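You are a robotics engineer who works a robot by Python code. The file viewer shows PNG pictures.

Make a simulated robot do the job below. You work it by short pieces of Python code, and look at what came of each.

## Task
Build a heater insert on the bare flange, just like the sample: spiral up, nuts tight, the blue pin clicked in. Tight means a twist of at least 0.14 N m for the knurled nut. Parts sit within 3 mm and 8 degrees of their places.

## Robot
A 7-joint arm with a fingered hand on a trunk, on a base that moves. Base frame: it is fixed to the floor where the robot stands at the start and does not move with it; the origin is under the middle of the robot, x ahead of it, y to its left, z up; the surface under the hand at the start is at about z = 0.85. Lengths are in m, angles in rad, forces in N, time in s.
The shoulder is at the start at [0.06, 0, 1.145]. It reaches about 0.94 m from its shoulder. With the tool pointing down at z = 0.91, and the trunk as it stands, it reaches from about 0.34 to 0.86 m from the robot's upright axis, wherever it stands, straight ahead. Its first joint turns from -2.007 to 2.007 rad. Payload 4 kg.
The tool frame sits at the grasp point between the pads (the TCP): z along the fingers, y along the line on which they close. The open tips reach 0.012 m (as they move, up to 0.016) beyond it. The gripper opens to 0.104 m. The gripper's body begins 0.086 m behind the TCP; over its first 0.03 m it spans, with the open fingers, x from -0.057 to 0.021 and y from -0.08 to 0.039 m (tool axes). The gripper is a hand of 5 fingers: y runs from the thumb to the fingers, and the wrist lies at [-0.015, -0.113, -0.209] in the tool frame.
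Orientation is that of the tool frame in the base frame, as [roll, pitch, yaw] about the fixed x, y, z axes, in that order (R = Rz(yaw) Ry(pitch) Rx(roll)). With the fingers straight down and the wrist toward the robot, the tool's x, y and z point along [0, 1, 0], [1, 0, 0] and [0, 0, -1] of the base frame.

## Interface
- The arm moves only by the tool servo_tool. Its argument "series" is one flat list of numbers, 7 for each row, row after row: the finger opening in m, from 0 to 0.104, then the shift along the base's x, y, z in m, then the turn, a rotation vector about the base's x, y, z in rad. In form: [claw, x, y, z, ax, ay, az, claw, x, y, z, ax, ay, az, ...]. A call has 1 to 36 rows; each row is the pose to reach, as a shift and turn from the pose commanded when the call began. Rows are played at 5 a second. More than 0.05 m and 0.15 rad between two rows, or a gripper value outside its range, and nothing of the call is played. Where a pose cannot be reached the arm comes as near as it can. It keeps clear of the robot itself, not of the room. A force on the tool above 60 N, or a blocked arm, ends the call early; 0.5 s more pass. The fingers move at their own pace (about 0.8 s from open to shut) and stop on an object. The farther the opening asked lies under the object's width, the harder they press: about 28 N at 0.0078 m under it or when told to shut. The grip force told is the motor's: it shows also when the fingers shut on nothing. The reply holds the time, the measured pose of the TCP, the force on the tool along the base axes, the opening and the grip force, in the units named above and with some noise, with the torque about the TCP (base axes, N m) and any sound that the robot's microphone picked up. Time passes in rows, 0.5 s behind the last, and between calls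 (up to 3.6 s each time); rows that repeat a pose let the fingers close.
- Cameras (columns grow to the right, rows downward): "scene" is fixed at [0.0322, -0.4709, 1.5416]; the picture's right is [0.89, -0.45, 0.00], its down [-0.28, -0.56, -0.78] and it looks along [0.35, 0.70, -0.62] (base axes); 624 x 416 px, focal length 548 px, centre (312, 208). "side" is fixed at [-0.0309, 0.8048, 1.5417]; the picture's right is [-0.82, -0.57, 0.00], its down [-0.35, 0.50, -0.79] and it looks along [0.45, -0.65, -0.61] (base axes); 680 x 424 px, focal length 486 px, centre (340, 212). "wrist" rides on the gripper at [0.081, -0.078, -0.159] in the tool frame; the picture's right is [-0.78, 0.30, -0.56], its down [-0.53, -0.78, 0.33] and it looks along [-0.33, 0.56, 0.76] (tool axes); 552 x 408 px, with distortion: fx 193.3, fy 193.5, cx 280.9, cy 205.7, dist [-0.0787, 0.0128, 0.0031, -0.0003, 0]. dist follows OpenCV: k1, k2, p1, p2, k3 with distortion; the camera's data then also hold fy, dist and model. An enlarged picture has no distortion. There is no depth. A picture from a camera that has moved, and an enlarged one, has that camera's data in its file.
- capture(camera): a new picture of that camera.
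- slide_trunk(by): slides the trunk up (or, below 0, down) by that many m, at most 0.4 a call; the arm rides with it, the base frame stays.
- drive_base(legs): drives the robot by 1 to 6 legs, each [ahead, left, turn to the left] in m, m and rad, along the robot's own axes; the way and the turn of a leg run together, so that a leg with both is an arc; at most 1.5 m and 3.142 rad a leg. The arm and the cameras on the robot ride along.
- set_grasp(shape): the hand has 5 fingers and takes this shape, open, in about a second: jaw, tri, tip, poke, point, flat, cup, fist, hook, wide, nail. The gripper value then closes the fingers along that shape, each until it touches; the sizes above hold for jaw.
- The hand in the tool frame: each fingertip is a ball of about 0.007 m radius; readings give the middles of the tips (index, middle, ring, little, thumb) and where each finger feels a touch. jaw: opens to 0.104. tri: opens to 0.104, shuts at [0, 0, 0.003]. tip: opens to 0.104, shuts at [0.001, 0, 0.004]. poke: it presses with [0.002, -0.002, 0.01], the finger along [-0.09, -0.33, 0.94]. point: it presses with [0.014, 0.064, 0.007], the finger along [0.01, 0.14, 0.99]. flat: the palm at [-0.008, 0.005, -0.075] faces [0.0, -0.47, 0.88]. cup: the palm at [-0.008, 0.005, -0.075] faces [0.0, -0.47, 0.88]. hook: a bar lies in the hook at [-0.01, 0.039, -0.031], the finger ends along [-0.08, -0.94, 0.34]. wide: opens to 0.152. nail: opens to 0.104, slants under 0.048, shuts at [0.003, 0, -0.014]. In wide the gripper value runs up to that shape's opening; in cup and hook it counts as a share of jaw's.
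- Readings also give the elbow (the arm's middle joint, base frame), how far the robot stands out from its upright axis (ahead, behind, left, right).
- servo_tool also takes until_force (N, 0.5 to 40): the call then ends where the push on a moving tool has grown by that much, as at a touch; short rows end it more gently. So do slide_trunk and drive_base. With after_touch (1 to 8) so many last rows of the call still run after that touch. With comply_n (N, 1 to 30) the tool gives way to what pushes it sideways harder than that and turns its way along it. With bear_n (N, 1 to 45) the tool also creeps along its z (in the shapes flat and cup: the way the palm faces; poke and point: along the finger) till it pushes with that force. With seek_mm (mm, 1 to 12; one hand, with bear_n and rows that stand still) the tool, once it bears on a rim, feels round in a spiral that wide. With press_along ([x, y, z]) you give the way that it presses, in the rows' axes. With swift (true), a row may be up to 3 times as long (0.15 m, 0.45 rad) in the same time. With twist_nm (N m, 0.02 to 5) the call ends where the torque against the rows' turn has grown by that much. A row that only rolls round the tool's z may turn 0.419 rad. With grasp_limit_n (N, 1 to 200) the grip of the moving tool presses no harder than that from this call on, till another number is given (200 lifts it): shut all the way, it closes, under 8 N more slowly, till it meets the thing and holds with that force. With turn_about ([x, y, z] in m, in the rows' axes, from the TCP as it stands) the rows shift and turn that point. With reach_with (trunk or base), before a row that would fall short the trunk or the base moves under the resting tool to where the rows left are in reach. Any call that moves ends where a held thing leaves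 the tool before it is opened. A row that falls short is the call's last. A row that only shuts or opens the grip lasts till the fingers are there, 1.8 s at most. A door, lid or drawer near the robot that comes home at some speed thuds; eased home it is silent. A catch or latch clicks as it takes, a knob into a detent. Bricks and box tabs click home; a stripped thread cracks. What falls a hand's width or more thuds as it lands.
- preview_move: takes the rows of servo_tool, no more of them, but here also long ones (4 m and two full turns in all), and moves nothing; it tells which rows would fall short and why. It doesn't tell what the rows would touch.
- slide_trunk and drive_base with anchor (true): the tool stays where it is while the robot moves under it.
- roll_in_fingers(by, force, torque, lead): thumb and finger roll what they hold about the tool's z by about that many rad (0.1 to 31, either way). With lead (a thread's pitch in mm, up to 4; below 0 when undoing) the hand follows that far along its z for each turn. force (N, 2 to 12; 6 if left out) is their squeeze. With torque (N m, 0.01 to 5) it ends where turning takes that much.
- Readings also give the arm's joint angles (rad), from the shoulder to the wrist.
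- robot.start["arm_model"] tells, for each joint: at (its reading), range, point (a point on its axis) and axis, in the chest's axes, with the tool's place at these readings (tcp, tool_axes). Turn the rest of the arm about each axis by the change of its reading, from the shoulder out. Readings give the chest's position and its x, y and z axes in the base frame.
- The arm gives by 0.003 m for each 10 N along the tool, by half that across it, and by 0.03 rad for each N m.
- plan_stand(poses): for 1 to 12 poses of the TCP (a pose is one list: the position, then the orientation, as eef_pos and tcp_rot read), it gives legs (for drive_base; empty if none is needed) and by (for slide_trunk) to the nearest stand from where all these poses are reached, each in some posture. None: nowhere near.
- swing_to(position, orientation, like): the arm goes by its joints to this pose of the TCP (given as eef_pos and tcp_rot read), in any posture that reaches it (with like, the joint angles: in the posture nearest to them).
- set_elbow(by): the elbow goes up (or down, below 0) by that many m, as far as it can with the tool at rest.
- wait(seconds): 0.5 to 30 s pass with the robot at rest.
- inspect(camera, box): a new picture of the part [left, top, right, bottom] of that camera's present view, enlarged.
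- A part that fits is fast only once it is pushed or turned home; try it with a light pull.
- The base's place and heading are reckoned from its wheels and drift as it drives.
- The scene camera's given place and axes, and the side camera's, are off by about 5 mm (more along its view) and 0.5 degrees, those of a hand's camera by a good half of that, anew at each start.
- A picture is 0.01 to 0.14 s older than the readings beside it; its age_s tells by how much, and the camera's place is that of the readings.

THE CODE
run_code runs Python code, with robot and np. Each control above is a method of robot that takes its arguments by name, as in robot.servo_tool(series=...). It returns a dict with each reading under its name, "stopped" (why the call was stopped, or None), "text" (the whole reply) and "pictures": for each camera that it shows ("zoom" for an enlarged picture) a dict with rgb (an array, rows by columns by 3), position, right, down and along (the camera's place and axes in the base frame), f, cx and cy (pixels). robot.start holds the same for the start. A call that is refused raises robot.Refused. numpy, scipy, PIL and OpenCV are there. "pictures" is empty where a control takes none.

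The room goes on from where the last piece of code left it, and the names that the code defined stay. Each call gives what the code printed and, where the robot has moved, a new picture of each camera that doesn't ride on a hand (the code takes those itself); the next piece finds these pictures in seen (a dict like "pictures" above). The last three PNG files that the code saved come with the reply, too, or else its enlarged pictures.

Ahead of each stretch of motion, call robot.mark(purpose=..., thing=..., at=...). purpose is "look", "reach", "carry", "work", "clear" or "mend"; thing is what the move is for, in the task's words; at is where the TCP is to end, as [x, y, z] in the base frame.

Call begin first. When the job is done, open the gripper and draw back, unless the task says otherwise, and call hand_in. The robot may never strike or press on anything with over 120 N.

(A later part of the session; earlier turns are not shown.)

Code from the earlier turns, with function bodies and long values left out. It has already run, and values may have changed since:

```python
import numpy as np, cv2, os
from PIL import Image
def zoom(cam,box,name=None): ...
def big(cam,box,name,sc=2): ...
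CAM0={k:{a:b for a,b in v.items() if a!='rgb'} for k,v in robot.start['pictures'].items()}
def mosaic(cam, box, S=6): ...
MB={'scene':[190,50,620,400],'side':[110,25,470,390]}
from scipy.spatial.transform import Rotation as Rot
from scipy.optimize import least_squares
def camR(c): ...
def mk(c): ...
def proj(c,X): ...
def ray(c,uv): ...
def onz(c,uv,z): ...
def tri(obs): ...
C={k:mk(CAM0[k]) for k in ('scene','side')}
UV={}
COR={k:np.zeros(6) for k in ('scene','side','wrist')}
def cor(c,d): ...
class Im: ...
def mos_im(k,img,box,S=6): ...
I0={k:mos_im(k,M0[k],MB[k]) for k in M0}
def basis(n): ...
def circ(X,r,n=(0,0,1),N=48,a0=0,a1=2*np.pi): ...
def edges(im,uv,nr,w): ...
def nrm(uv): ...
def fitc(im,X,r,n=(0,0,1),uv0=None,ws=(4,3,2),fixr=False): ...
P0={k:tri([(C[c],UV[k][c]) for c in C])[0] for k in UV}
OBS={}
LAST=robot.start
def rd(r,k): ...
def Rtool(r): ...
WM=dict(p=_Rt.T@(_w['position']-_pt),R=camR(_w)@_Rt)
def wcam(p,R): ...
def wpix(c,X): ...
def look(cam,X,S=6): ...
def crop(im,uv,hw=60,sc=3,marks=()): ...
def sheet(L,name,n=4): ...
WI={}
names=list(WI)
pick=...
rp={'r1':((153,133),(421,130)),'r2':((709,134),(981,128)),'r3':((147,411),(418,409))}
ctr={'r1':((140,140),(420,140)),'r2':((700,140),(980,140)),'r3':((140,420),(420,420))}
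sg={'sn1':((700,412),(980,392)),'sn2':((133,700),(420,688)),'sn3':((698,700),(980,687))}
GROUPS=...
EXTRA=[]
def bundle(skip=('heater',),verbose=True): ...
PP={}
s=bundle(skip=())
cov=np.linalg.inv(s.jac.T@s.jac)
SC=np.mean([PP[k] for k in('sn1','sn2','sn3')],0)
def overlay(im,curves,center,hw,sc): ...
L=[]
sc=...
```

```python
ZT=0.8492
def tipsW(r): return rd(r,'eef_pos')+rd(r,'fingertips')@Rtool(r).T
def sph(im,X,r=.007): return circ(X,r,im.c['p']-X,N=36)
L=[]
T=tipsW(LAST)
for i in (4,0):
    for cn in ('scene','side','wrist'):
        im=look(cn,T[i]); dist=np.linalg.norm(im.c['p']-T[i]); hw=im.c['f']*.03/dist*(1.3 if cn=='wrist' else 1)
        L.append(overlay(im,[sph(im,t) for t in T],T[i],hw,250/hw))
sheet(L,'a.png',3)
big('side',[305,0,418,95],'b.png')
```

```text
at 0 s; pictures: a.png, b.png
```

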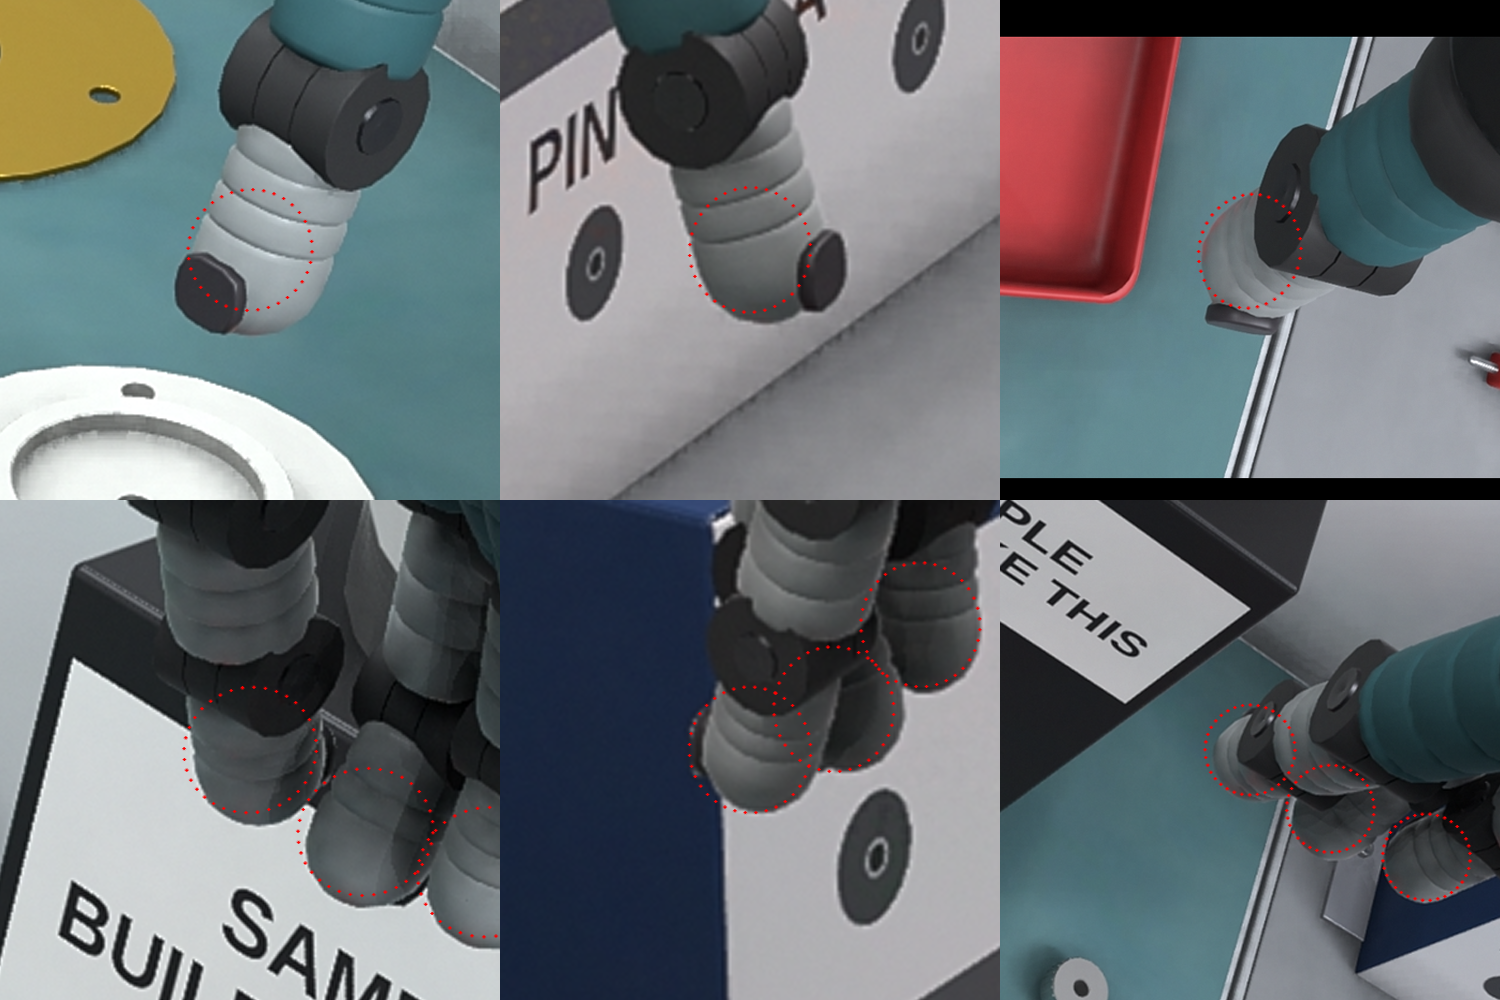

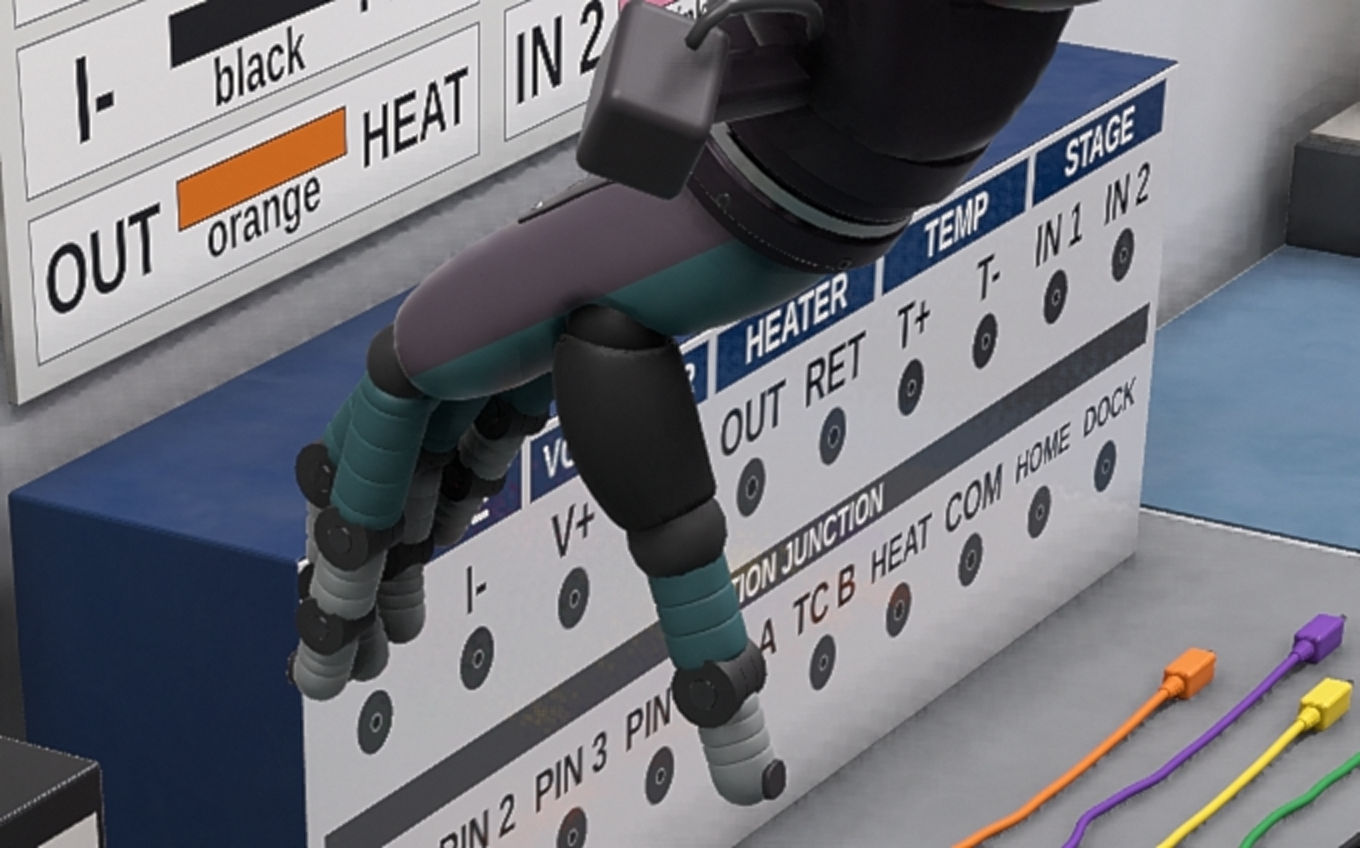

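```python
def s4(x,y): return np.array([x,y])*1.5
def T2(a,b): return tri([(I0['scene'].c,s4(*a)),(I0['side'].c,s4(*b))])
def Z1(cn,a,z): return onz(I0[cn].c,s4(*a),z)
print('pedestal base',Z1('scene',(1126,712),ZT),Z1('scene',(1327,874),ZT),Z1('scene',(1524,779),ZT),Z1('side',(641,654),ZT),Z1('side',(765,558),ZT),Z1('side',(485,592),ZT))
print('ped top',T2((1219,320),(608,324)),T2((1462,466),(746,243)))
print('wall',Z1('scene',(865,248),ZT),Z1('scene',(1715,825),ZT),Z1('side',(470,540),ZT),Z1('side',(5,848),ZT))
print('front edge',Z1('scene',(5,590),ZT),Z1('scene',(545,1395),ZT))
print('tray',T2((850,948),(1033,680)),T2((990,850),(886,636)),T2((1215,997),(953,546)),T2((1073,1117),(1091,570)))
print('pin',T2((711,766),(1047,629)),T2((700,880),(1044,722)))
stk=[((345,450),(435,425)),((478,467),),((512,401),(612,368)),((659,409),),((624,502),(729,467)),((675,551),(782,513)),((455,562),(535,534)),((503,613),(585,583)),((453,826),(521,799)),((476,854),(544,826))]
for s_ in stk: print('stick',[Z1('scene',a,ZT+.007)[:2] for a in s_])
for a in [(405,1186),(506,1242),(482,1112)]: print(Z1('side',a,ZT+.007))
print(T2((455,562),(733,995)),T2((535,534),(655,961)))
def Rd(yaw): return Rot.from_euler('z',yaw).as_matrix()@np.array([[0,1,0],[1,0,0],[0,0,-1.]])
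def prev(p,R,r=None):
    r=r or LAST
    rv=Rot.from_matrix(R@Rtool(r).T).as_rotvec()
    return robot.preview_move(series=[0.03]+list(map(float,np.array(p)-rd(r,'eef_pos')))+list(map(float,rv)))
for k in ['w1','w2','w3','pE','pF','heater','o1','go2']:
    print(k,prev(np.r_[PP[k][:2],.865],Rd(0))['text'])
```

```text
pedestal base [0.6725 0.1055 0.8492] [ 0.6792 -0.0223  0.8492] [ 0.8064 -0.0171  0.8492] [0.6731 0.1037 0.8492] [ 0.6788 -0.025   0.8492] [0.8014 0.1088 0.8492]
ped top (array([0.67  , 0.1035, 1.0693]), [np.float64(0.00023303838698500066), np.float64(0.00023303838698498182)]) (array([ 0.6769, -0.0232,  1.0691]), [np.float64(0.00034624746711807707), np.float64(0.0003462474671179664)])
wall [0.8262 0.5466 0.8492] [ 0.8596 -0.0793  0.8492] [0.8546 0.0694 0.8492] [0.8355 0.4366 0.8492]
front edge [0.2183 0.4473 0.8492] [ 0.2466 -0.0918  0.8492]
tray (array([0.4462, 0.0179, 0.8741]), [np.float64(0.002365091344273404), np.float64(0.002365091344273403)]) (array([0.5347, 0.0369, 0.878 ]), [np.float64(0.0011734466354836753), np.float64(0.0011734466354838642)]) (array([ 0.5623, -0.0723,  0.8762]), [np.float64(0.0007300113411579307), np.float64(0.0007300113411578979)]) (array([ 0.4728, -0.0949,  0.8779]), [np.float64(0.00043580461355179577), np.float64(0.0004358046135519505)])
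pin (array([0.4064, 0.0688, 0.9526]), [np.float64(0.00023950958607611464), np.float64(0.00023950958607601346)]) (array([0.4056, 0.068 , 0.89  ]), [np.float64(0.0003179731132569129), np.float64(0.0003179731132568521)])
stick [array([0.4249, 0.4761]), array([0.481, 0.476])]
stick [array([0.4836, 0.4271])]
stick [array([0.5317, 0.4785]), array([0.601 , 0.4835])]
stick [array([0.603 , 0.4324])]
stick [array([0.5388, 0.361 ]), array([0.6074, 0.3637])]
stick [array([0.5404, 0.31  ]), array([0.6094, 0.3134])]
stick [array([0.433 , 0.3541]), array([0.482, 0.357])]
stick [array([0.4355, 0.3043]), array([0.4847, 0.3073])]
stick [array([0.3435, 0.176 ]), array([0.3791, 0.1778])]
stick [array([0.3446, 0.1552]), array([0.38  , 0.1573])]
[0.4807 0.4776 0.8562]
[0.4224 0.4741 0.8562]
[0.4836 0.4274 0.8562]
(array([0.418 , 0.3227, 0.8825]), [np.float64(0.0004082301999624405), np.float64(0.0004082301999623539)]) (array([0.4646, 0.3257, 0.8819]), [np.float64(0.0003065071130889665), np.float64(0.0003065071130889898)])
w1 every row is in reach
fingertips at the last pose, as now bent (base frame): [[0.329, 0.333, 0.862], [0.33, 0.316, 0.861], [0.33, 0.299, 0.865], [0.328, 0.284, 0.884], [0.212, 0.327, 0.863]]
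w2 every row is in reach
fingertips at the last pose, as now bent (base frame): [[0.578, 0.423, 0.862], [0.579, 0.406, 0.861], [0.579, 0.389, 0.865], [0.577, 0.374, 0.884], [0.461, 0.417, 0.863]]
w3 every row is in reach
fingertips at the last pose, as now bent (base frame): [[0.379, 0.068, 0.862], [0.38, 0.051, 0.861], [0.38, 0.034, 0.865], [0.378, 0.019, 0.884], [0.262, 0.062, 0.863]]
pE every row is in reach
fingertips at the last pose, as now bent (base frame): [[0.38, 0.137, 0.862], [0.381, 0.12, 0.861], [0.381, 0.103, 0.865], [0.379, 0.088, 0.884], [0.263, 0.131, 0.863]]
pF every row is in reach
fingertips at the last pose, as now bent (base frame): [[0.841, 0.21, 0.862], [0.842, 0.193, 0.861], [0.842, 0.176, 0.865], [0.84, 0.161, 0.884], [0.724, 0.204, 0.863]]
heater every row is in reach
fingertips at the last pose, as now bent (base frame): [[0.337, 0.436, 0.862], [0.338, 0.419, 0.861], [0.338, 0.402, 0.865], [0.336, 0.387, 0.884], [0.22, 0.43, 0.863]]
o1 every row is in reach
fingertips at the last pose, as now bent (base frame): [[0.402, -0.018, 0.862], [0.403, -0.035, 0.861], [0.403, -0.052, 0.865], [0.401, -0.067, 0.884], [0.285, -0.023, 0.863]]
go2 every row is in reach
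fingertips at the last pose, as now bent (base frame): [[0.77, 0.388, 0.862], [0.771, 0.371, 0.861], [0.771, 0.354, 0.865], [0.769, 0.339, 0.884], [0.653, 0.382, 0.863]]
at 0 s; pictures: scene, side
```

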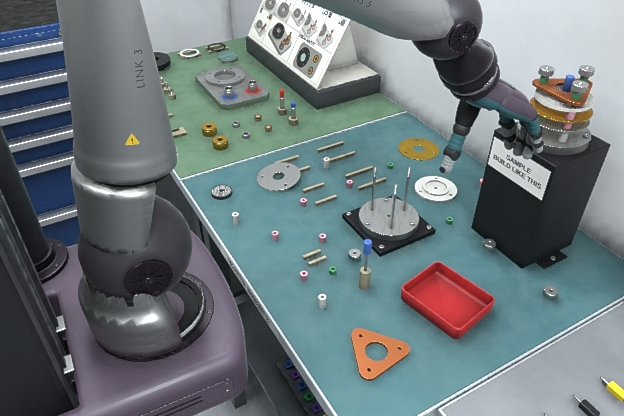

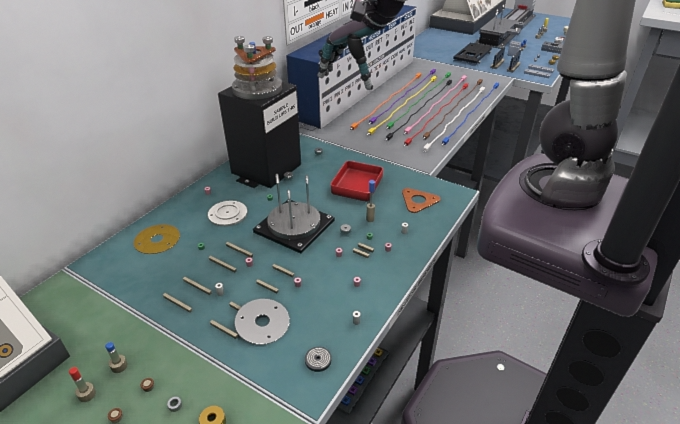

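```python
KEYS=['time_s','eef_pos','tcp_rot','wrist_force','wrist_torque','gripper_width','grasp_force']
def show(r,full=False):
    global LAST; LAST=r
    if full: print(r['text'])
    else:
        skip=('joint angles','elbow','trunk','robot x','stands out','chest','shape')
        print(' | '.join(l for l in r['text'].split('\n') if not l.startswith(skip)))
    return r
robot.mark(purpose='reach',thing='white spacer',at=[float(PP['w1'][0]),float(PP['w1'][1]),0.868])
r=show(robot.set_grasp(shape='tip'),True)
big('side',[305,0,418,95],'a.png'); big('scene',[425,70,560,180],'b.png')
p=robot.capture(camera='wrist')['pictures']['wrist']; Image.fromarray(p['rgb']).resize((1104,816)).save('c.png')
```

```text
time_s: 0.9
eef_pos: [0.5288, -0.007, 1.1267]
tcp_rot: [-3.14, 0.002, 1.571]
wrist_force: [-0.4, 0.4, 0.1]
wrist_torque: [0.01, 0.01, 0.03]
gripper_width: 0.1032
grasp_force: 0.1
shape: tip
fingertips: [[0.0015, 0.0581, 0.0031], [-0.0088, -0.0032, -0.0428], [-0.0248, -0.0077, -0.0501], [-0.0352, -0.0093, -0.0544], [-0.0001, -0.0588, 0.0019]]
joint angles: [0.009, 0.122, -0.059, 1.913, 0.101, 0.464, -0.141]
elbow: [0.103, -0.0016, 1.4946]
trunk travel left (down, up): [-0.725, 0.265]
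robot x, y, heading: [0.0024, 0.0024, -0.002]
stands out: [0.596, 0.276, 0.276, 0.276]
chest position: [0.0012, 0.0008, 1.1451]
chest axes: [[1.0, 0.0, -0.001], [0.0, 1.0, -0.0006], [0.001, 0.0006, 1.0]]
at 1 s; pictures: scene, side, a.png, b.png, c.png
```

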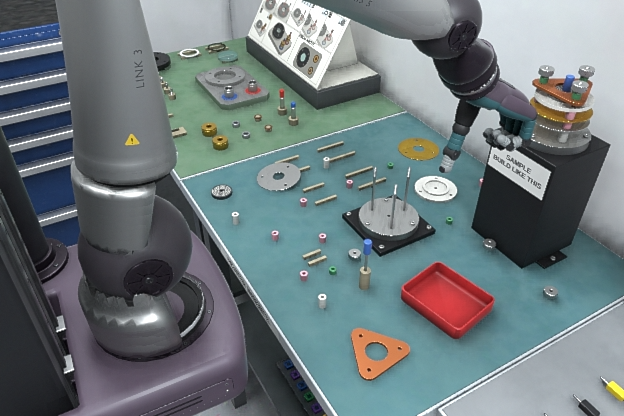

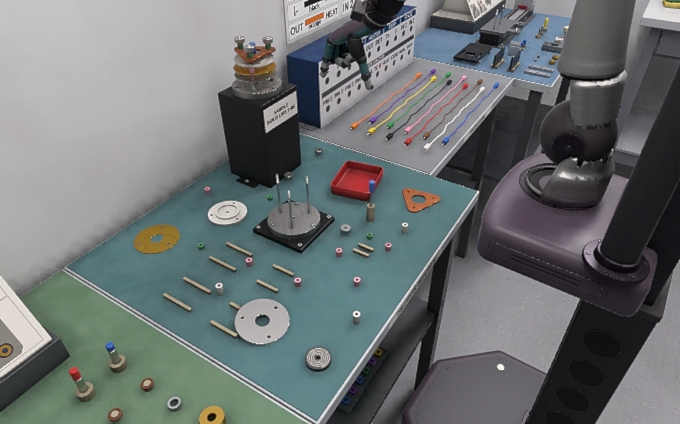

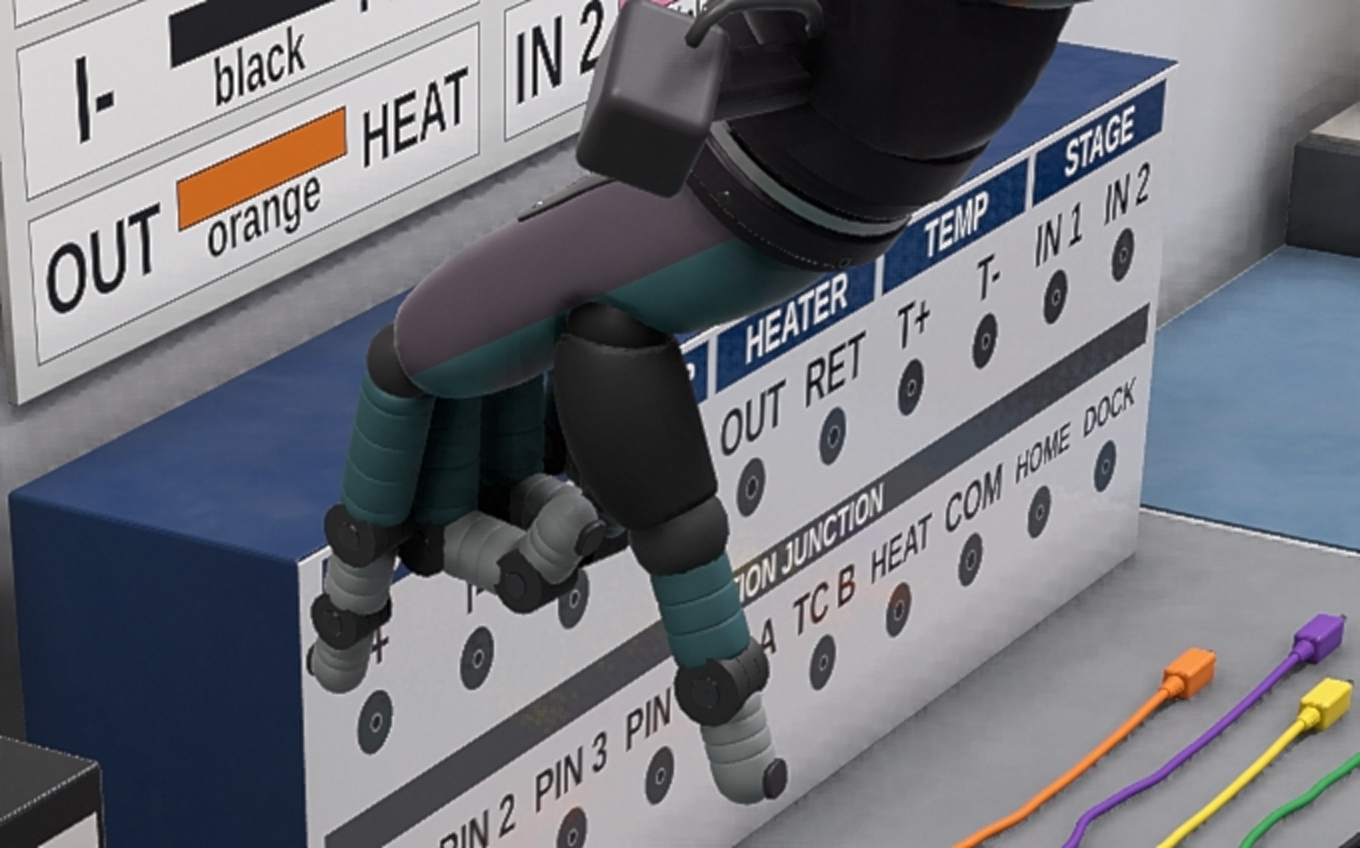

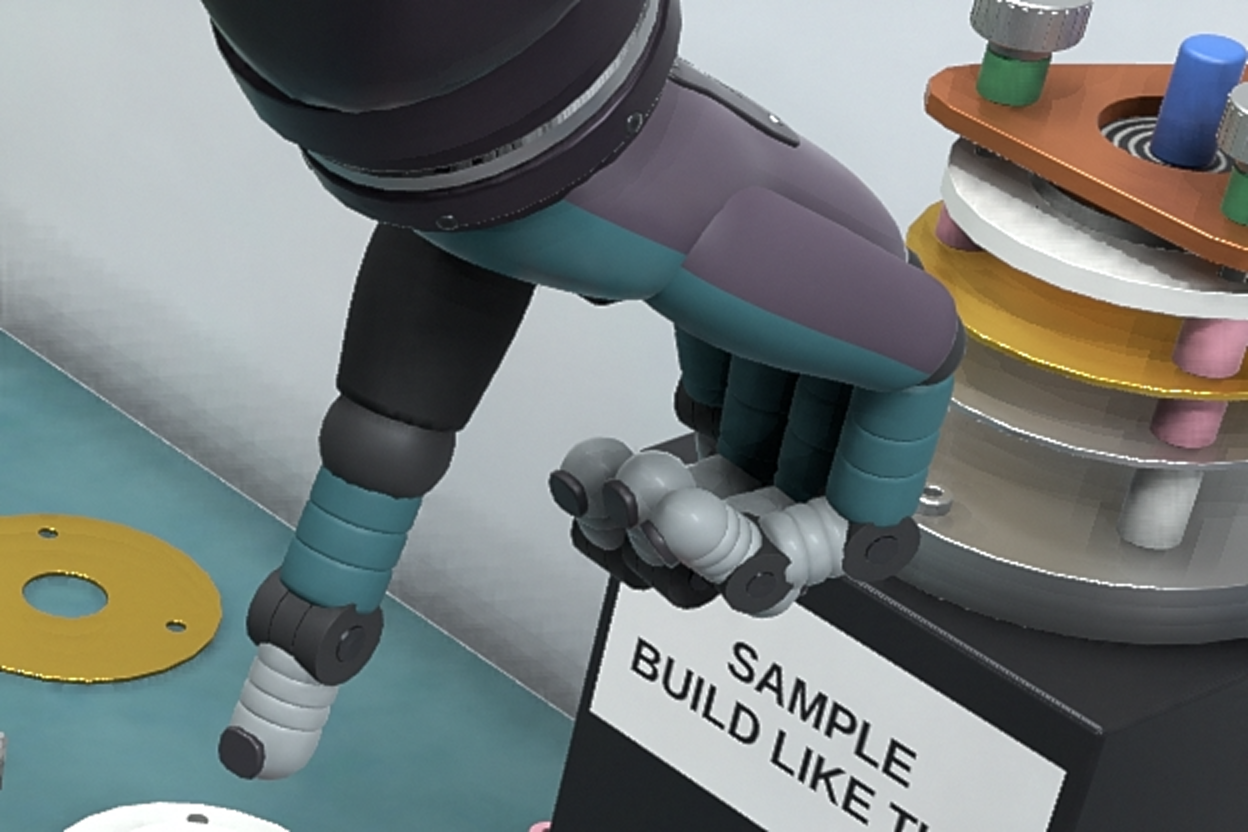

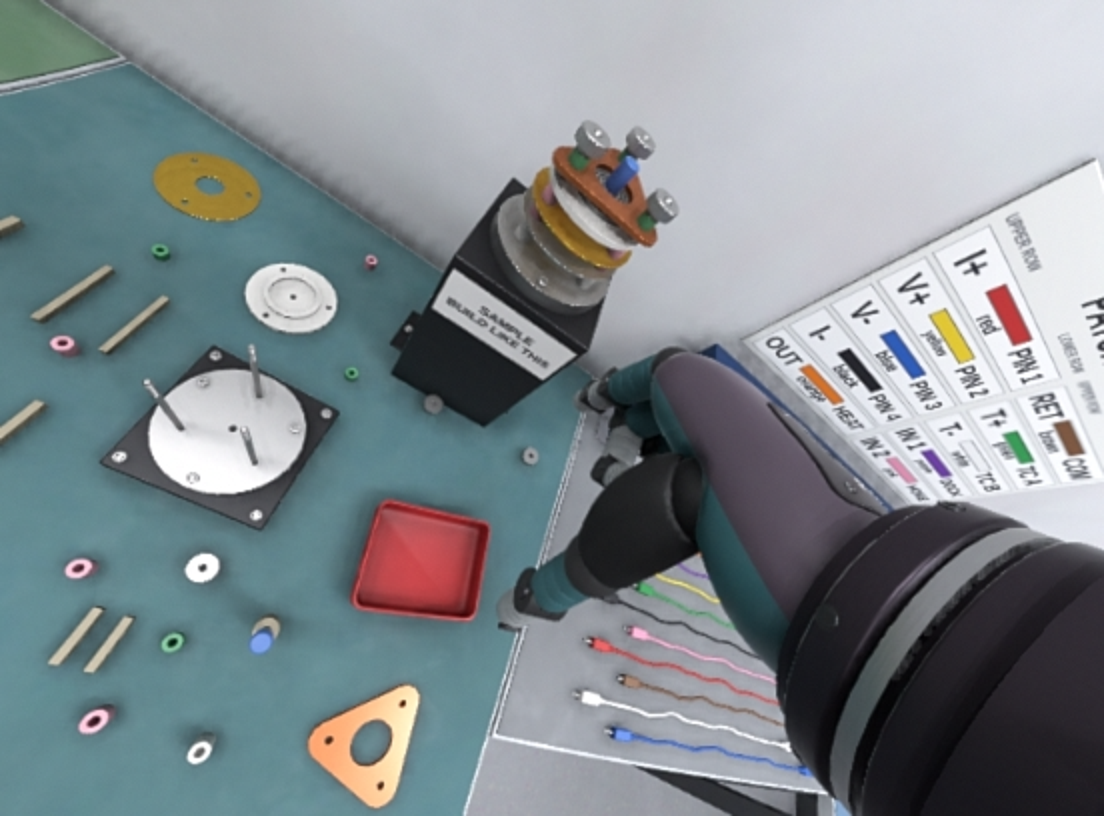

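```python
CMD={'p':np.array([0.5290,-0.0071,1.1265]),'R':Rot.from_euler('xyz',[-3.14,0.0015,1.571]).as_matrix(),'g':0.104}
LOG=[]
def meas(r=None):
    r=r or LAST; return rd(r,'eef_pos'),Rtool(r)
def send(poses,quiet=False,**kw):
    # poses: list of (p,R,g), absolute commanded
    rows=[]
    for p,R,g in poses: rows+=[float(g)]+[float(a) for a in np.array(p)-CMD['p']]+[float(a) for a in Rot.from_matrix(R@CMD['R'].T).as_rotvec()]
    r=robot.servo_tool(series=rows,**kw)
    global LAST; LAST=r
    if not quiet: show(r)
    p,R,g=poses[-1]
    if r['stopped'] or any(k in kw for k in('bear_n','comply_n','seek_mm')):
        CMD['p'],CMD['R']=meas(r); CMD['g']=g
        if not any(k in kw for k in('comply_n',)) and np.linalg.norm(Rot.from_matrix(R@CMD['R'].T).as_rotvec())<0.02: CMD['R']=R
    else: CMD['p'],CMD['R'],CMD['g']=np.array(p,float),R,g
    LOG.append((CMD['p'].copy(),CMD['R'].copy(),r))
    return r
def path(wps,blend=0.05,vmax=0.042,wmax=0.125,acc=0.014,endacc=0.007,start=None):
    # wps: (p,R or None,g or None); rounded corners, eased speed; one entry per row
    st=start or (CMD['p'],CMD['R'],CMD['g']); R0=st[1]
    V=[np.r_[st[0],0,0,0,st[2]]]
    for p,R,g in wps:
        V.append(np.r_[p,V[-1][3:6] if R is None else Rot.from_matrix(R@R0.T).as_rotvec(),V[-1][6] if g is None else g])
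    V=np.array(V); k=vmax/wmax
    ln=lambda d: np.maximum(np.linalg.norm(d[...,:3],axis=-1),k*np.linalg.norm(d[...,3:6],axis=-1))
    pts=[V[0]]
    for i in range(1,len(V)-1):
        la,lb=ln(V[i]-V[i-1]),ln(V[i+1]-V[i]); b=blend[i-1] if hasattr(blend,'__len__') else blend
        a=V[i]+(V[i-1]-V[i])*min(b/max(la,1e-9),.5 if i>1 else .7); c=V[i]+(V[i+1]-V[i])*min(b/max(lb,1e-9),.5 if i<len(V)-2 else .7)
        for t in np.linspace(0,1,15): pts.append((1-t)**2*a+2*t*(1-t)*V[i]+t*t*c)
    pts.append(V[-1]); pts=np.array(pts); s=np.r_[0,np.cumsum(ln(np.diff(pts,axis=0))+1e-9)]; S=s[-1]
    ss=np.linspace(0,S,400); mid=(ss[1:]+ss[:-1])/2
    v=np.minimum(vmax,np.minimum(np.sqrt(2*acc*mid),np.sqrt(2*endacc*(S-mid)))); tt=np.r_[0,np.cumsum(np.diff(ss)/v)]
    n=max(1,int(np.ceil(tt[-1]))); sq=np.interp(np.arange(1,n+1)/n*tt[-1],tt,ss)
    Q=np.stack([np.interp(sq,s,pts[:,j]) for j in range(7)],1); Q[-1]=V[-1]
    return [(q[:3],Rot.from_rotvec(q[3:6]).as_matrix()@R0,q[6]) for q in Q]
def go(wps,hold=0,pk={},**kw):
    P=path(wps,**pk); P+= [P[-1]]*hold
    while P:
        r=send(P[:36],**kw); P=P[36:]
        if r['stopped']: break
    return r
def check(P):
    rows=[]
    if len(P)>36: P=[P[int(round(i))] for i in np.linspace(0,len(P)-1,36)]
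    for p,R,g in P: rows+=[float(g)]+[float(a) for a in np.array(p)-CMD['p']]+[float(a) for a in Rot.from_matrix(R@CMD['R'].T).as_rotvec()]
    return robot.preview_move(series=rows)['text'].split('fingertips at')[0].strip()
D=np.radians
def mark(purpose,thing,at): robot.mark(purpose=purpose,thing=thing,at=[round(float(a),4) for a in at])
w=PP['w1']; Ry=Rd(D(10))
wps=[([0.33,0.26,1.03],Ry,0.04),([w[0],w[1],0.95],Ry,0.03),([w[0],w[1],0.895],Ry,0.03)]
P=path(wps); print(len(P),check(P))
mark('reach','white spacer',[w[0],w[1],0.869])
r=go(wps,hold=1)
print(meas()[0]-CMD['p'],Rot.from_matrix(meas()[1]@CMD['R'].T).as_rotvec()); print(r['fingertips'])
p=robot.capture(camera='wrist')['pictures']['wrist']; Image.fromarray(p['rgb']).resize((1104,816)).save('c.png')
print(Rtool(r).T@(p['position']-rd(r,'eef_pos')), camR(p)@Rtool(r))
```

```text
17 every row is in reach
time_s: 5.3 | eef_pos: [0.2717, 0.3272, 0.8949] | tcp_rot: [-3.138, -0.002, 1.741] | wrist_force: [-1.0, -0.1, 0.0] | wrist_torque: [0.0, -0.02, 0.01] | gripper_width: 0.0301 | grasp_force: 0.0 | fingertips: [[-0.0002, 0.0222, 0.0035], [-0.0087, -0.0039, -0.0474], [-0.0249, -0.0066, -0.0551], [-0.0359, -0.0088, -0.0621], [0.0005, -0.0223, 0.0038]] | joints allow a turn about the tool's z of: [3.142, -4.712]
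[-0.0002 -0.0003 -0.0001] [ 0.0014  0.0039 -0.0043]
[[-0.0002, 0.0222, 0.0035], [-0.0087, -0.0039, -0.0474], [-0.0249, -0.0066, -0.0551], [-0.0359, -0.0088, -0.0621], [0.0005, -0.0223, 0.0038]]
[ 0.0818 -0.0788 -0.1584] [[-0.7752  0.2967 -0.5577]
 [-0.5358 -0.7764  0.3317]
 [-0.3345  0.556   0.7609]]
at 5 s; pictures: scene, side, c.png
```

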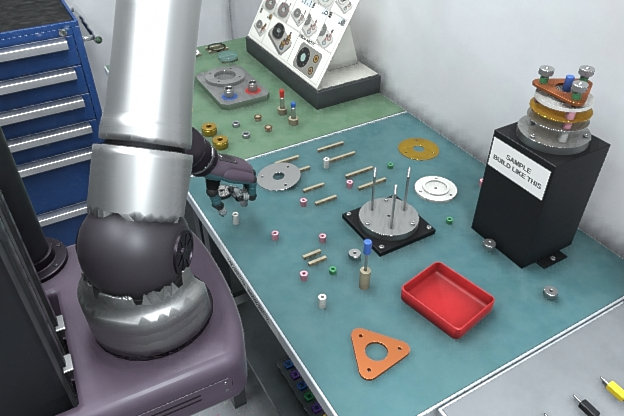

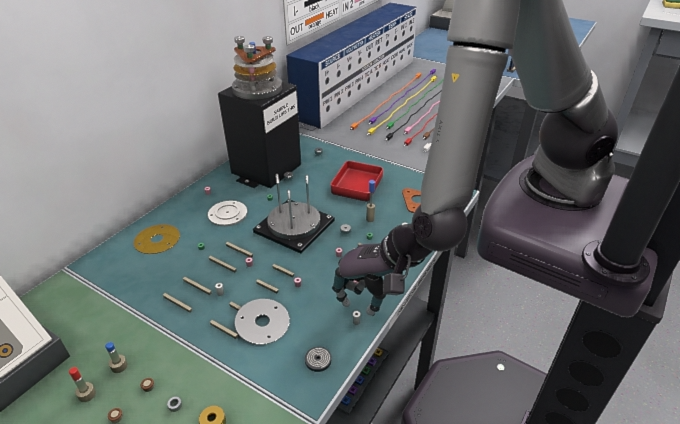

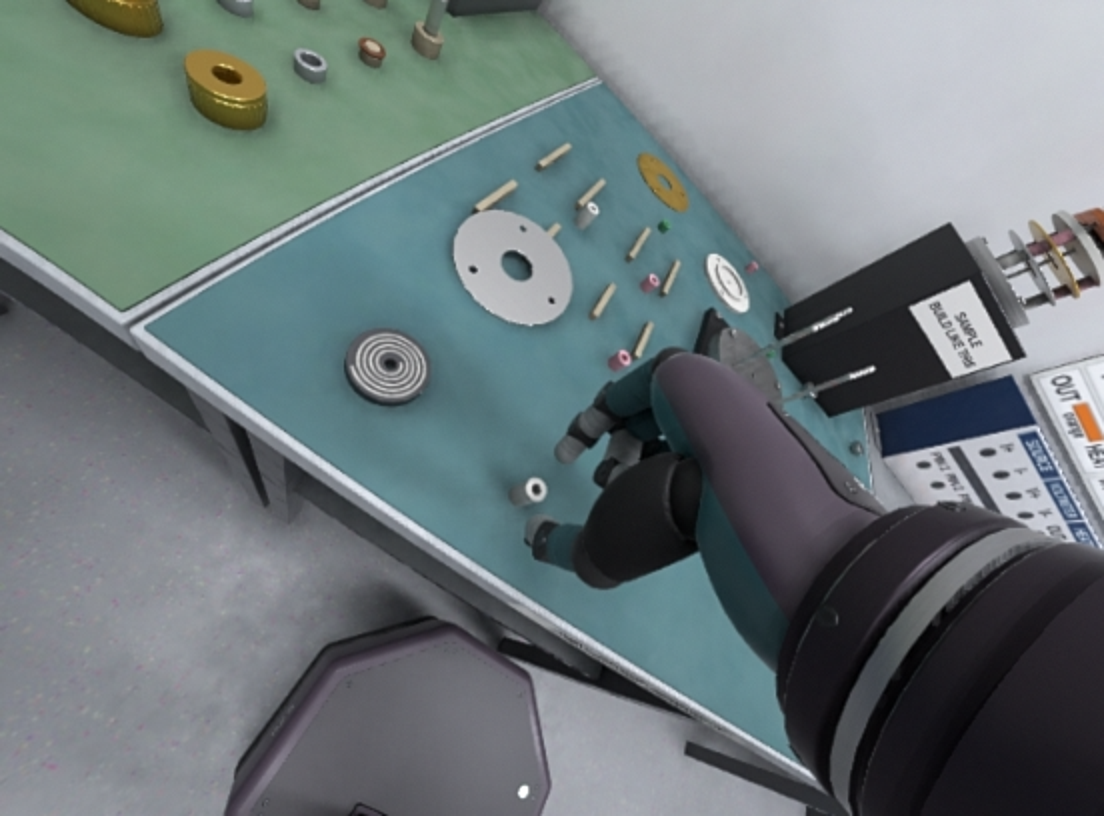

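```python
NRM={k:np.array([-0.1229,-0.0062,0.9924]) for k in('s1','s2','s3')}
def addobs(ks,cam='wrist',add=True,ws=(9,6,4,2,2)):
    L=[]
    for k in ks:
        im=look(cam,PP[k])
        if im is None or not im.inside(PP[k],15): print(k,'out'); continue
        r0=.00146 if k[0]=='r' else .003; n=NRM.get(k,(0,0,1))
        u0=proj(im.c,PP[k])
        # coarse search of the best ring position
        uv=proj(im.c,circ(PP[k],r0,n)); nr=nrm(uv); best=None
        offs=np.array([(a,b) for a in range(-14,15) for b in range(-14,15)],float)
        g=np.linalg.norm(im.samp(uv[None]+offs[:,None]+nr*1.2)-im.samp(uv[None]+offs[:,None]-nr*1.2),axis=-1)
        o=offs[np.sqrt(g).mean(1).argmax()]
        u,rr,e=fitc(im,PP[k],r0,n,uv0=u0+o,ws=(2.5,2,2))
        ok=abs(rr-r0)<.00035 and e<.35
        print(k,np.round(u-u0,1),round(rr*1000,2),round(e,2),'ok' if ok else 'BAD')
        if ok and add: OBS[k].append((im,u))
        c=crop(im,u0,40,2.5,[proj(im.c,circ(PP[k],rr,n,N=16))+u-u0]); cv2.putText(c,k,(3,15),0,.6,(255,255,0),1); L.append(c)
    return L
L=addobs(['w1','w2','pB','pC','s1','s2','s3','heater','gB'])
sheet(L,'a.png',5)
s=bundle(skip=())
cov=np.linalg.inv(s.jac.T@s.jac); print('sd of a point mm',np.sqrt(np.diag(cov))[18+3*1:21+3*1]*1000)
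def tipview(name,cams=('scene','side','wrist'),extra=[],hwm=.035,at=None):
    T=tipsW(LAST); X=(T[0]+T[4])/2 if at is None else at; L=[]
    for cn in cams:
        im=look(cn,X,S=6 if cn!='wrist' else 4); dist=np.linalg.norm(im.c['p']-X); hw=im.c['f']*hwm/dist
        L.append(overlay(im,[sph(im,T[0],.0065),sph(im,T[4],.0075)]+extra,X,hw,300/hw))
    sheet(L,name,3)
tipview('b.png')
im=look('wrist',SC-[0,0,.05],S=4); Image.fromarray(im.rgb).resize((1104,816)).save('c.png')
```

```text
w1 [ 6.6 -4.1] 2.95 0.15 ok
w2 [3.5 0.4] 2.86 0.19 ok
pB [ 3.4 -1.2] 2.93 0.19 ok
pC [ 2.9 -0. ] 2.87 0.17 ok
s1 [6.6 0.3] 3.05 0.14 ok
s2 [5.1 0.5] 3.06 0.17 ok
s3 [ 5.  -0.3] 3.01 0.17 ok
heater [11.4 -3.2] 3.32 0.12 ok
gB [2.3 0.1] 2.77 0.17 ok
scene [-2.4472 -0.3948  1.9113] [-0.1211 -0.2148 -0.0992]
side [-3.899   0.7327  6.4685] [ 0.1489  0.1422 -0.1957]
wrist [-0.2693 -2.299  -0.5888] [-0.0241 -0.0714  0.0935]
heater [0.2822 0.4305 0.8578] [0.2, 1.1, 0.8]
w1 [0.2744 0.3282 0.8716] [0.3, 0.4, 0.4]
w2 [0.5229 0.4172 0.8717] [0.0, 0.0, 0.0]
w3 [0.324  0.0635 0.8717] [0.1, 0.1, 0.1]
pA [0.3236 0.2513 0.8637] [0.0, 0.0]
pB [0.4161 0.3169 0.8637] [0.2, 0.1, 0.4]
pC [0.5311 0.3291 0.8637] [0.1, 0.2, 0.1, 0.2]
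pD [0.3994 0.2035 0.8637] [0.1, 0.1, 0.0]
pE [0.3246 0.1322 0.8637] [0.1, 0.1, 0.0]
pF [0.7847 0.2044 0.8638] [0.3, 0.2]
gA [0.3764 0.1223 0.8598] [0.2, 0.2, 0.2]
gB [0.6485 0.3501 0.8598] [0.1, 0.3, 0.1, 0.2]
gC [0.6446 0.1382 0.8598] [0.1, 0.3, 0.1]
nA [0.4288 0.1364 0.8639] [0.2, 0.1, 0.2]
nB [0.6628 0.0464 0.8639] [0.3, 0.3, 0.5]
nC [ 0.6732 -0.0921  0.864 ] [0.2, 0.1, 0.3]
o1 [ 0.3464 -0.0215  0.8551] [0.1, 0.1, 0.1]
o2 [ 0.3866 -0.0691  0.8551] [0.1, 0.0, 0.1]
o3 [ 0.3252 -0.0801  0.8551] [0.0, 0.1, 0.1]
s1 [0.3789 0.4427 0.8539] [0.2, 0.3, 0.3]
s2 [0.4407 0.4424 0.8616] [0.1, 0.2, 0.1]
s3 [0.4095 0.3887 0.8574] [0.2, 0.3, 0.2]
go1 [0.7663 0.416  0.8518] [0.1, 0.1, 0.1]
go2 [0.7138 0.3825 0.8518] [0.1, 0.1, 0.1]
go3 [0.7691 0.3538 0.8518] [0.1, 0.1, 0.0]
c1 [0.7086 0.2643 0.856 ] [0.1, 0.0, 0.1]
c2 [0.6507 0.2413 0.856 ] [0.1, 0.0, 0.1]
c3 [0.6996 0.2027 0.856 ] [0.1, 0.1, 0.1]
c0 [0.6863 0.2361 0.856 ] [0.0, 0.1, 0.1]
f0 [0.5326 0.1847 0.8759] [0.1, 0.1, 0.1]
r1 [0.5132 0.2151 0.976 ] [0.1, 0.2, 0.1]
r2 [0.5686 0.1865 0.976 ] [0.1, 0.1, 0.1]
r3 [0.5161 0.1528 0.976 ] [0.2, 0.2, 0.2]
sn1 [0.7197 0.0749 1.1817] [0.2, 0.3, 0.2]
sn2 [0.7751 0.0463 1.1817] [0.2, 0.4, 0.4]
sn3 [0.7227 0.0126 1.1817] [0.1, 0.3, 0.3]
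sd of a point mm [1.7429 1.6724 1.8619]
at 5 s; pictures: a.png, b.png, c.png
```

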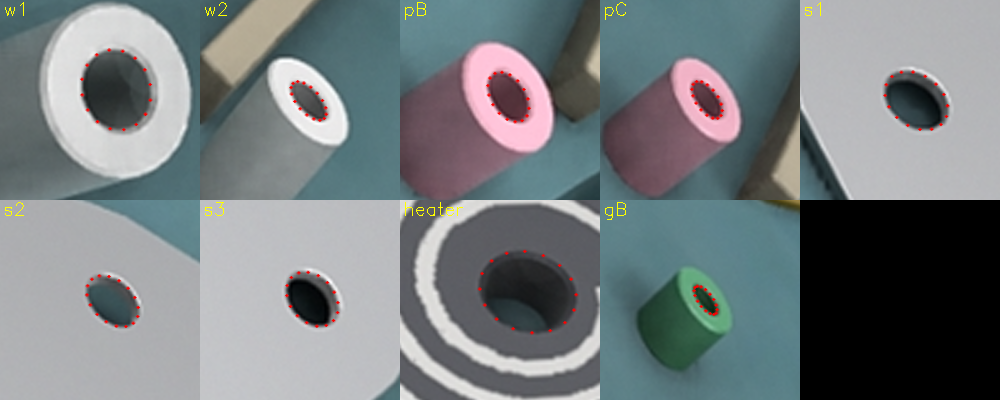

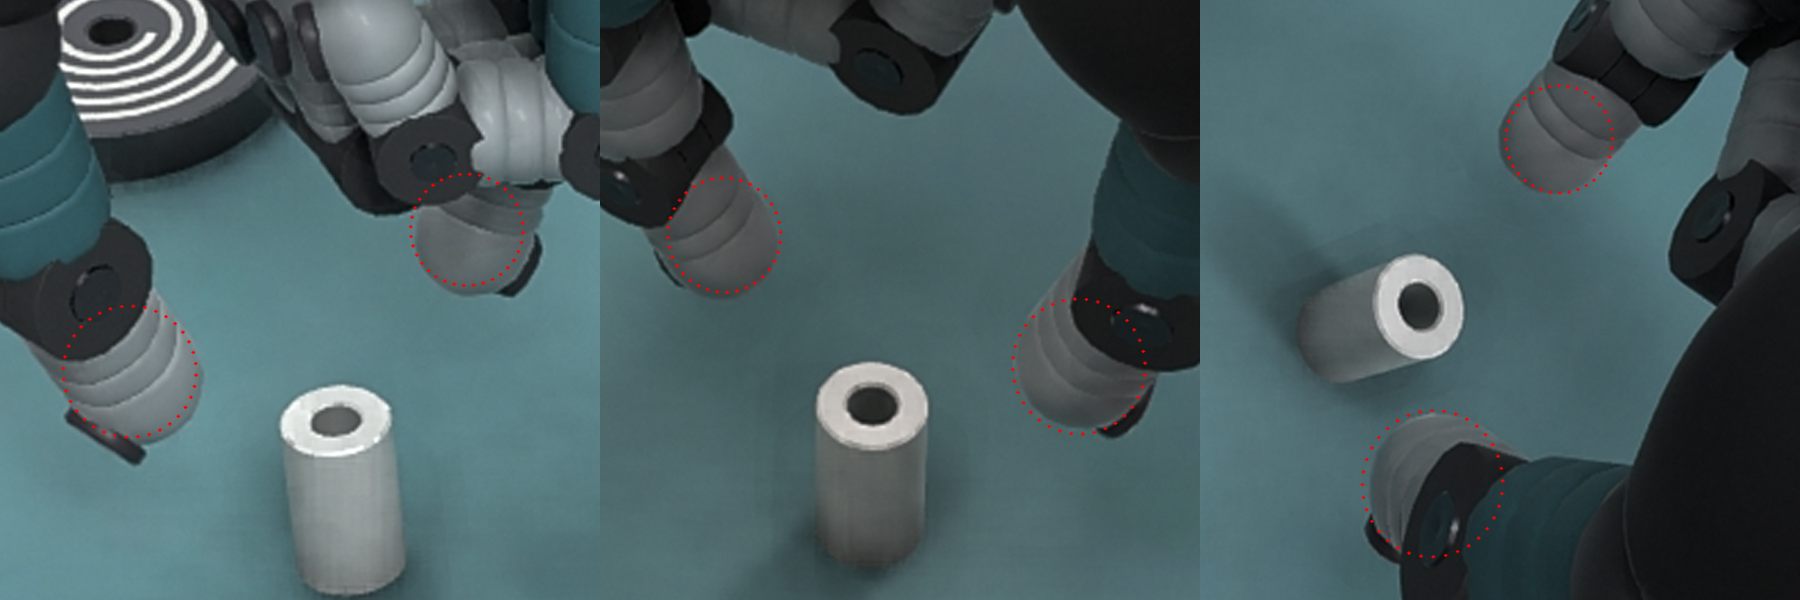

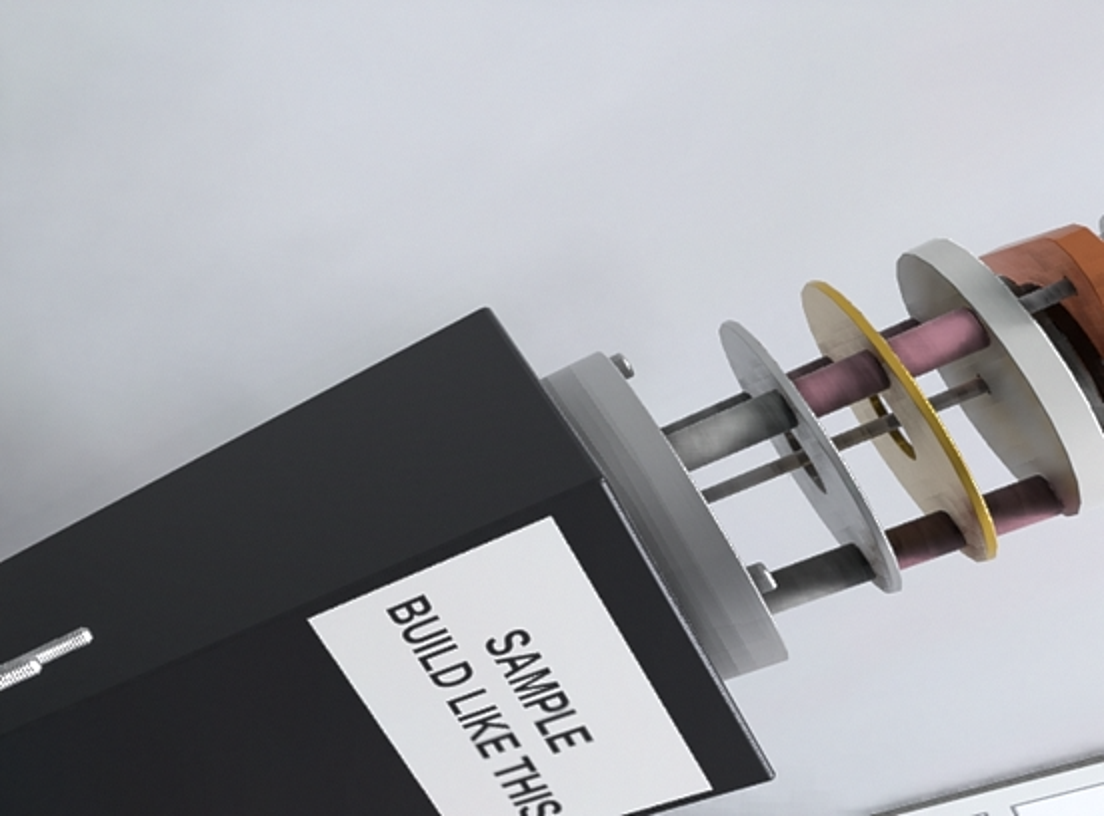

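```python
TIPOBS=[]
T=tipsW(LAST)
for cn,offs in (('scene',{4:(5,4),0:(3,7)}),('side',{0:(-2,4),4:(3,-3)})):
    c=cor(C[cn],COR[cn])
    for i,o in offs.items():
        dist=np.linalg.norm(c['p']-T[i]); k=c['f']/dist*1e-3
        TIPOBS.append((cn,T[i].copy(),proj(c,T[i])+np.array(o)/8.57*k,k))
def ex_tip(Dd,P): return np.concatenate([(proj(cor(C[cn],Dd[cn]),X)-u)/k/0.5 for cn,X,u,k in TIPOBS])
EXTRA.append(ex_tip)
s=bundle(skip=('heater',),verbose=False); print(COR); print(PP['w1'],PP['r1'],PP['r2'],PP['r3'])
WMS=[]
def campose():
    p=robot.capture(camera='wrist')['pictures']['wrist']; c=mk(p)
    if not WMS or WMS[-1][2]!=LAST['time_s']:
        pt,Rt=meas(); WMS.append((c,(pt,Rt),LAST['time_s']))
        Rm=Rot.from_matrix([a['R']@b[1] for a,b,_ in WMS]).mean().as_matrix(); WM['R']=Rm
        WM['p']=np.mean([(a['R'].T@Rm).T@(a['p']-b[0]) for a,b,_ in WMS],0)
    R=c['R'].T@WM['R']; return c['p']-R@WM['p'],R
WMS.append((mk(CAM0['wrist']),meas(robot.start),0)); print(campose(),WM)
w=PP['w1']
mark('reach','white spacer',[w[0],w[1],0.868])
P=path([([w[0],w[1],0.868],None,0.024)]); P+=[(P[-1][0],P[-1][1],0.0)]*2
r=send(P,grasp_limit_n=6)
print(campose()[0])
tipview('b.png')
```

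```text
{'scene': array([-0.0023, -0.0009,  0.0016, -0.0023, -0.0032, -0.0016]), 'side': array([-0.0036,  0.0005,  0.0056,  0.0027,  0.0029, -0.0032]), 'wrist': array([-0.0002, -0.0027, -0.0011, -0.0006, -0.0007,  0.0019])}
[0.2742 0.3286 0.8722] [0.5131 0.2156 0.9766] [0.5685 0.187  0.9766] [0.516  0.1533 0.9766]
(array([0.2716, 0.3273, 0.8946]), array([[-0.1699,  0.9855, -0.0032],
       [ 0.9855,  0.1699,  0.0008],
       [ 0.0013, -0.003 , -1.    ]])) {'p': array([ 0.0817, -0.0786, -0.1588]), 'R': array([[-0.7758,  0.2966, -0.5569],
       [-0.5352, -0.7769,  0.3317],
       [-0.3343,  0.5553,  0.7615]])}
time_s: 8.1 | eef_pos: [0.2735, 0.3283, 0.8673] | tcp_rot: [-3.138, -0.002, 1.741] | wrist_force: [-0.4, -0.3, 0.3] | mean force: [-0.21, -0.01, 0.25] | wrist_torque: [0.01, 0.01, -0.02] | gripper_width: 0.0097 | grasp_force: 6.0 | fingertips: [[0.0005, 0.0105, 0.0038], [-0.0075, -0.0043, -0.0548], [-0.0246, -0.0071, -0.063], [-0.0364, -0.0067, -0.0679], [-0.0002, -0.0108, 0.0024]] | touch: [[0.0, 0.0063, 0.0041], -, -, -, [0.0011, -0.0058, 0.0031]] | joints allow a turn about the tool's z of: [3.142, -4.887]
[0.2741 0.3282 0.8677]
at 8 s; pictures: scene, side, b.png
```

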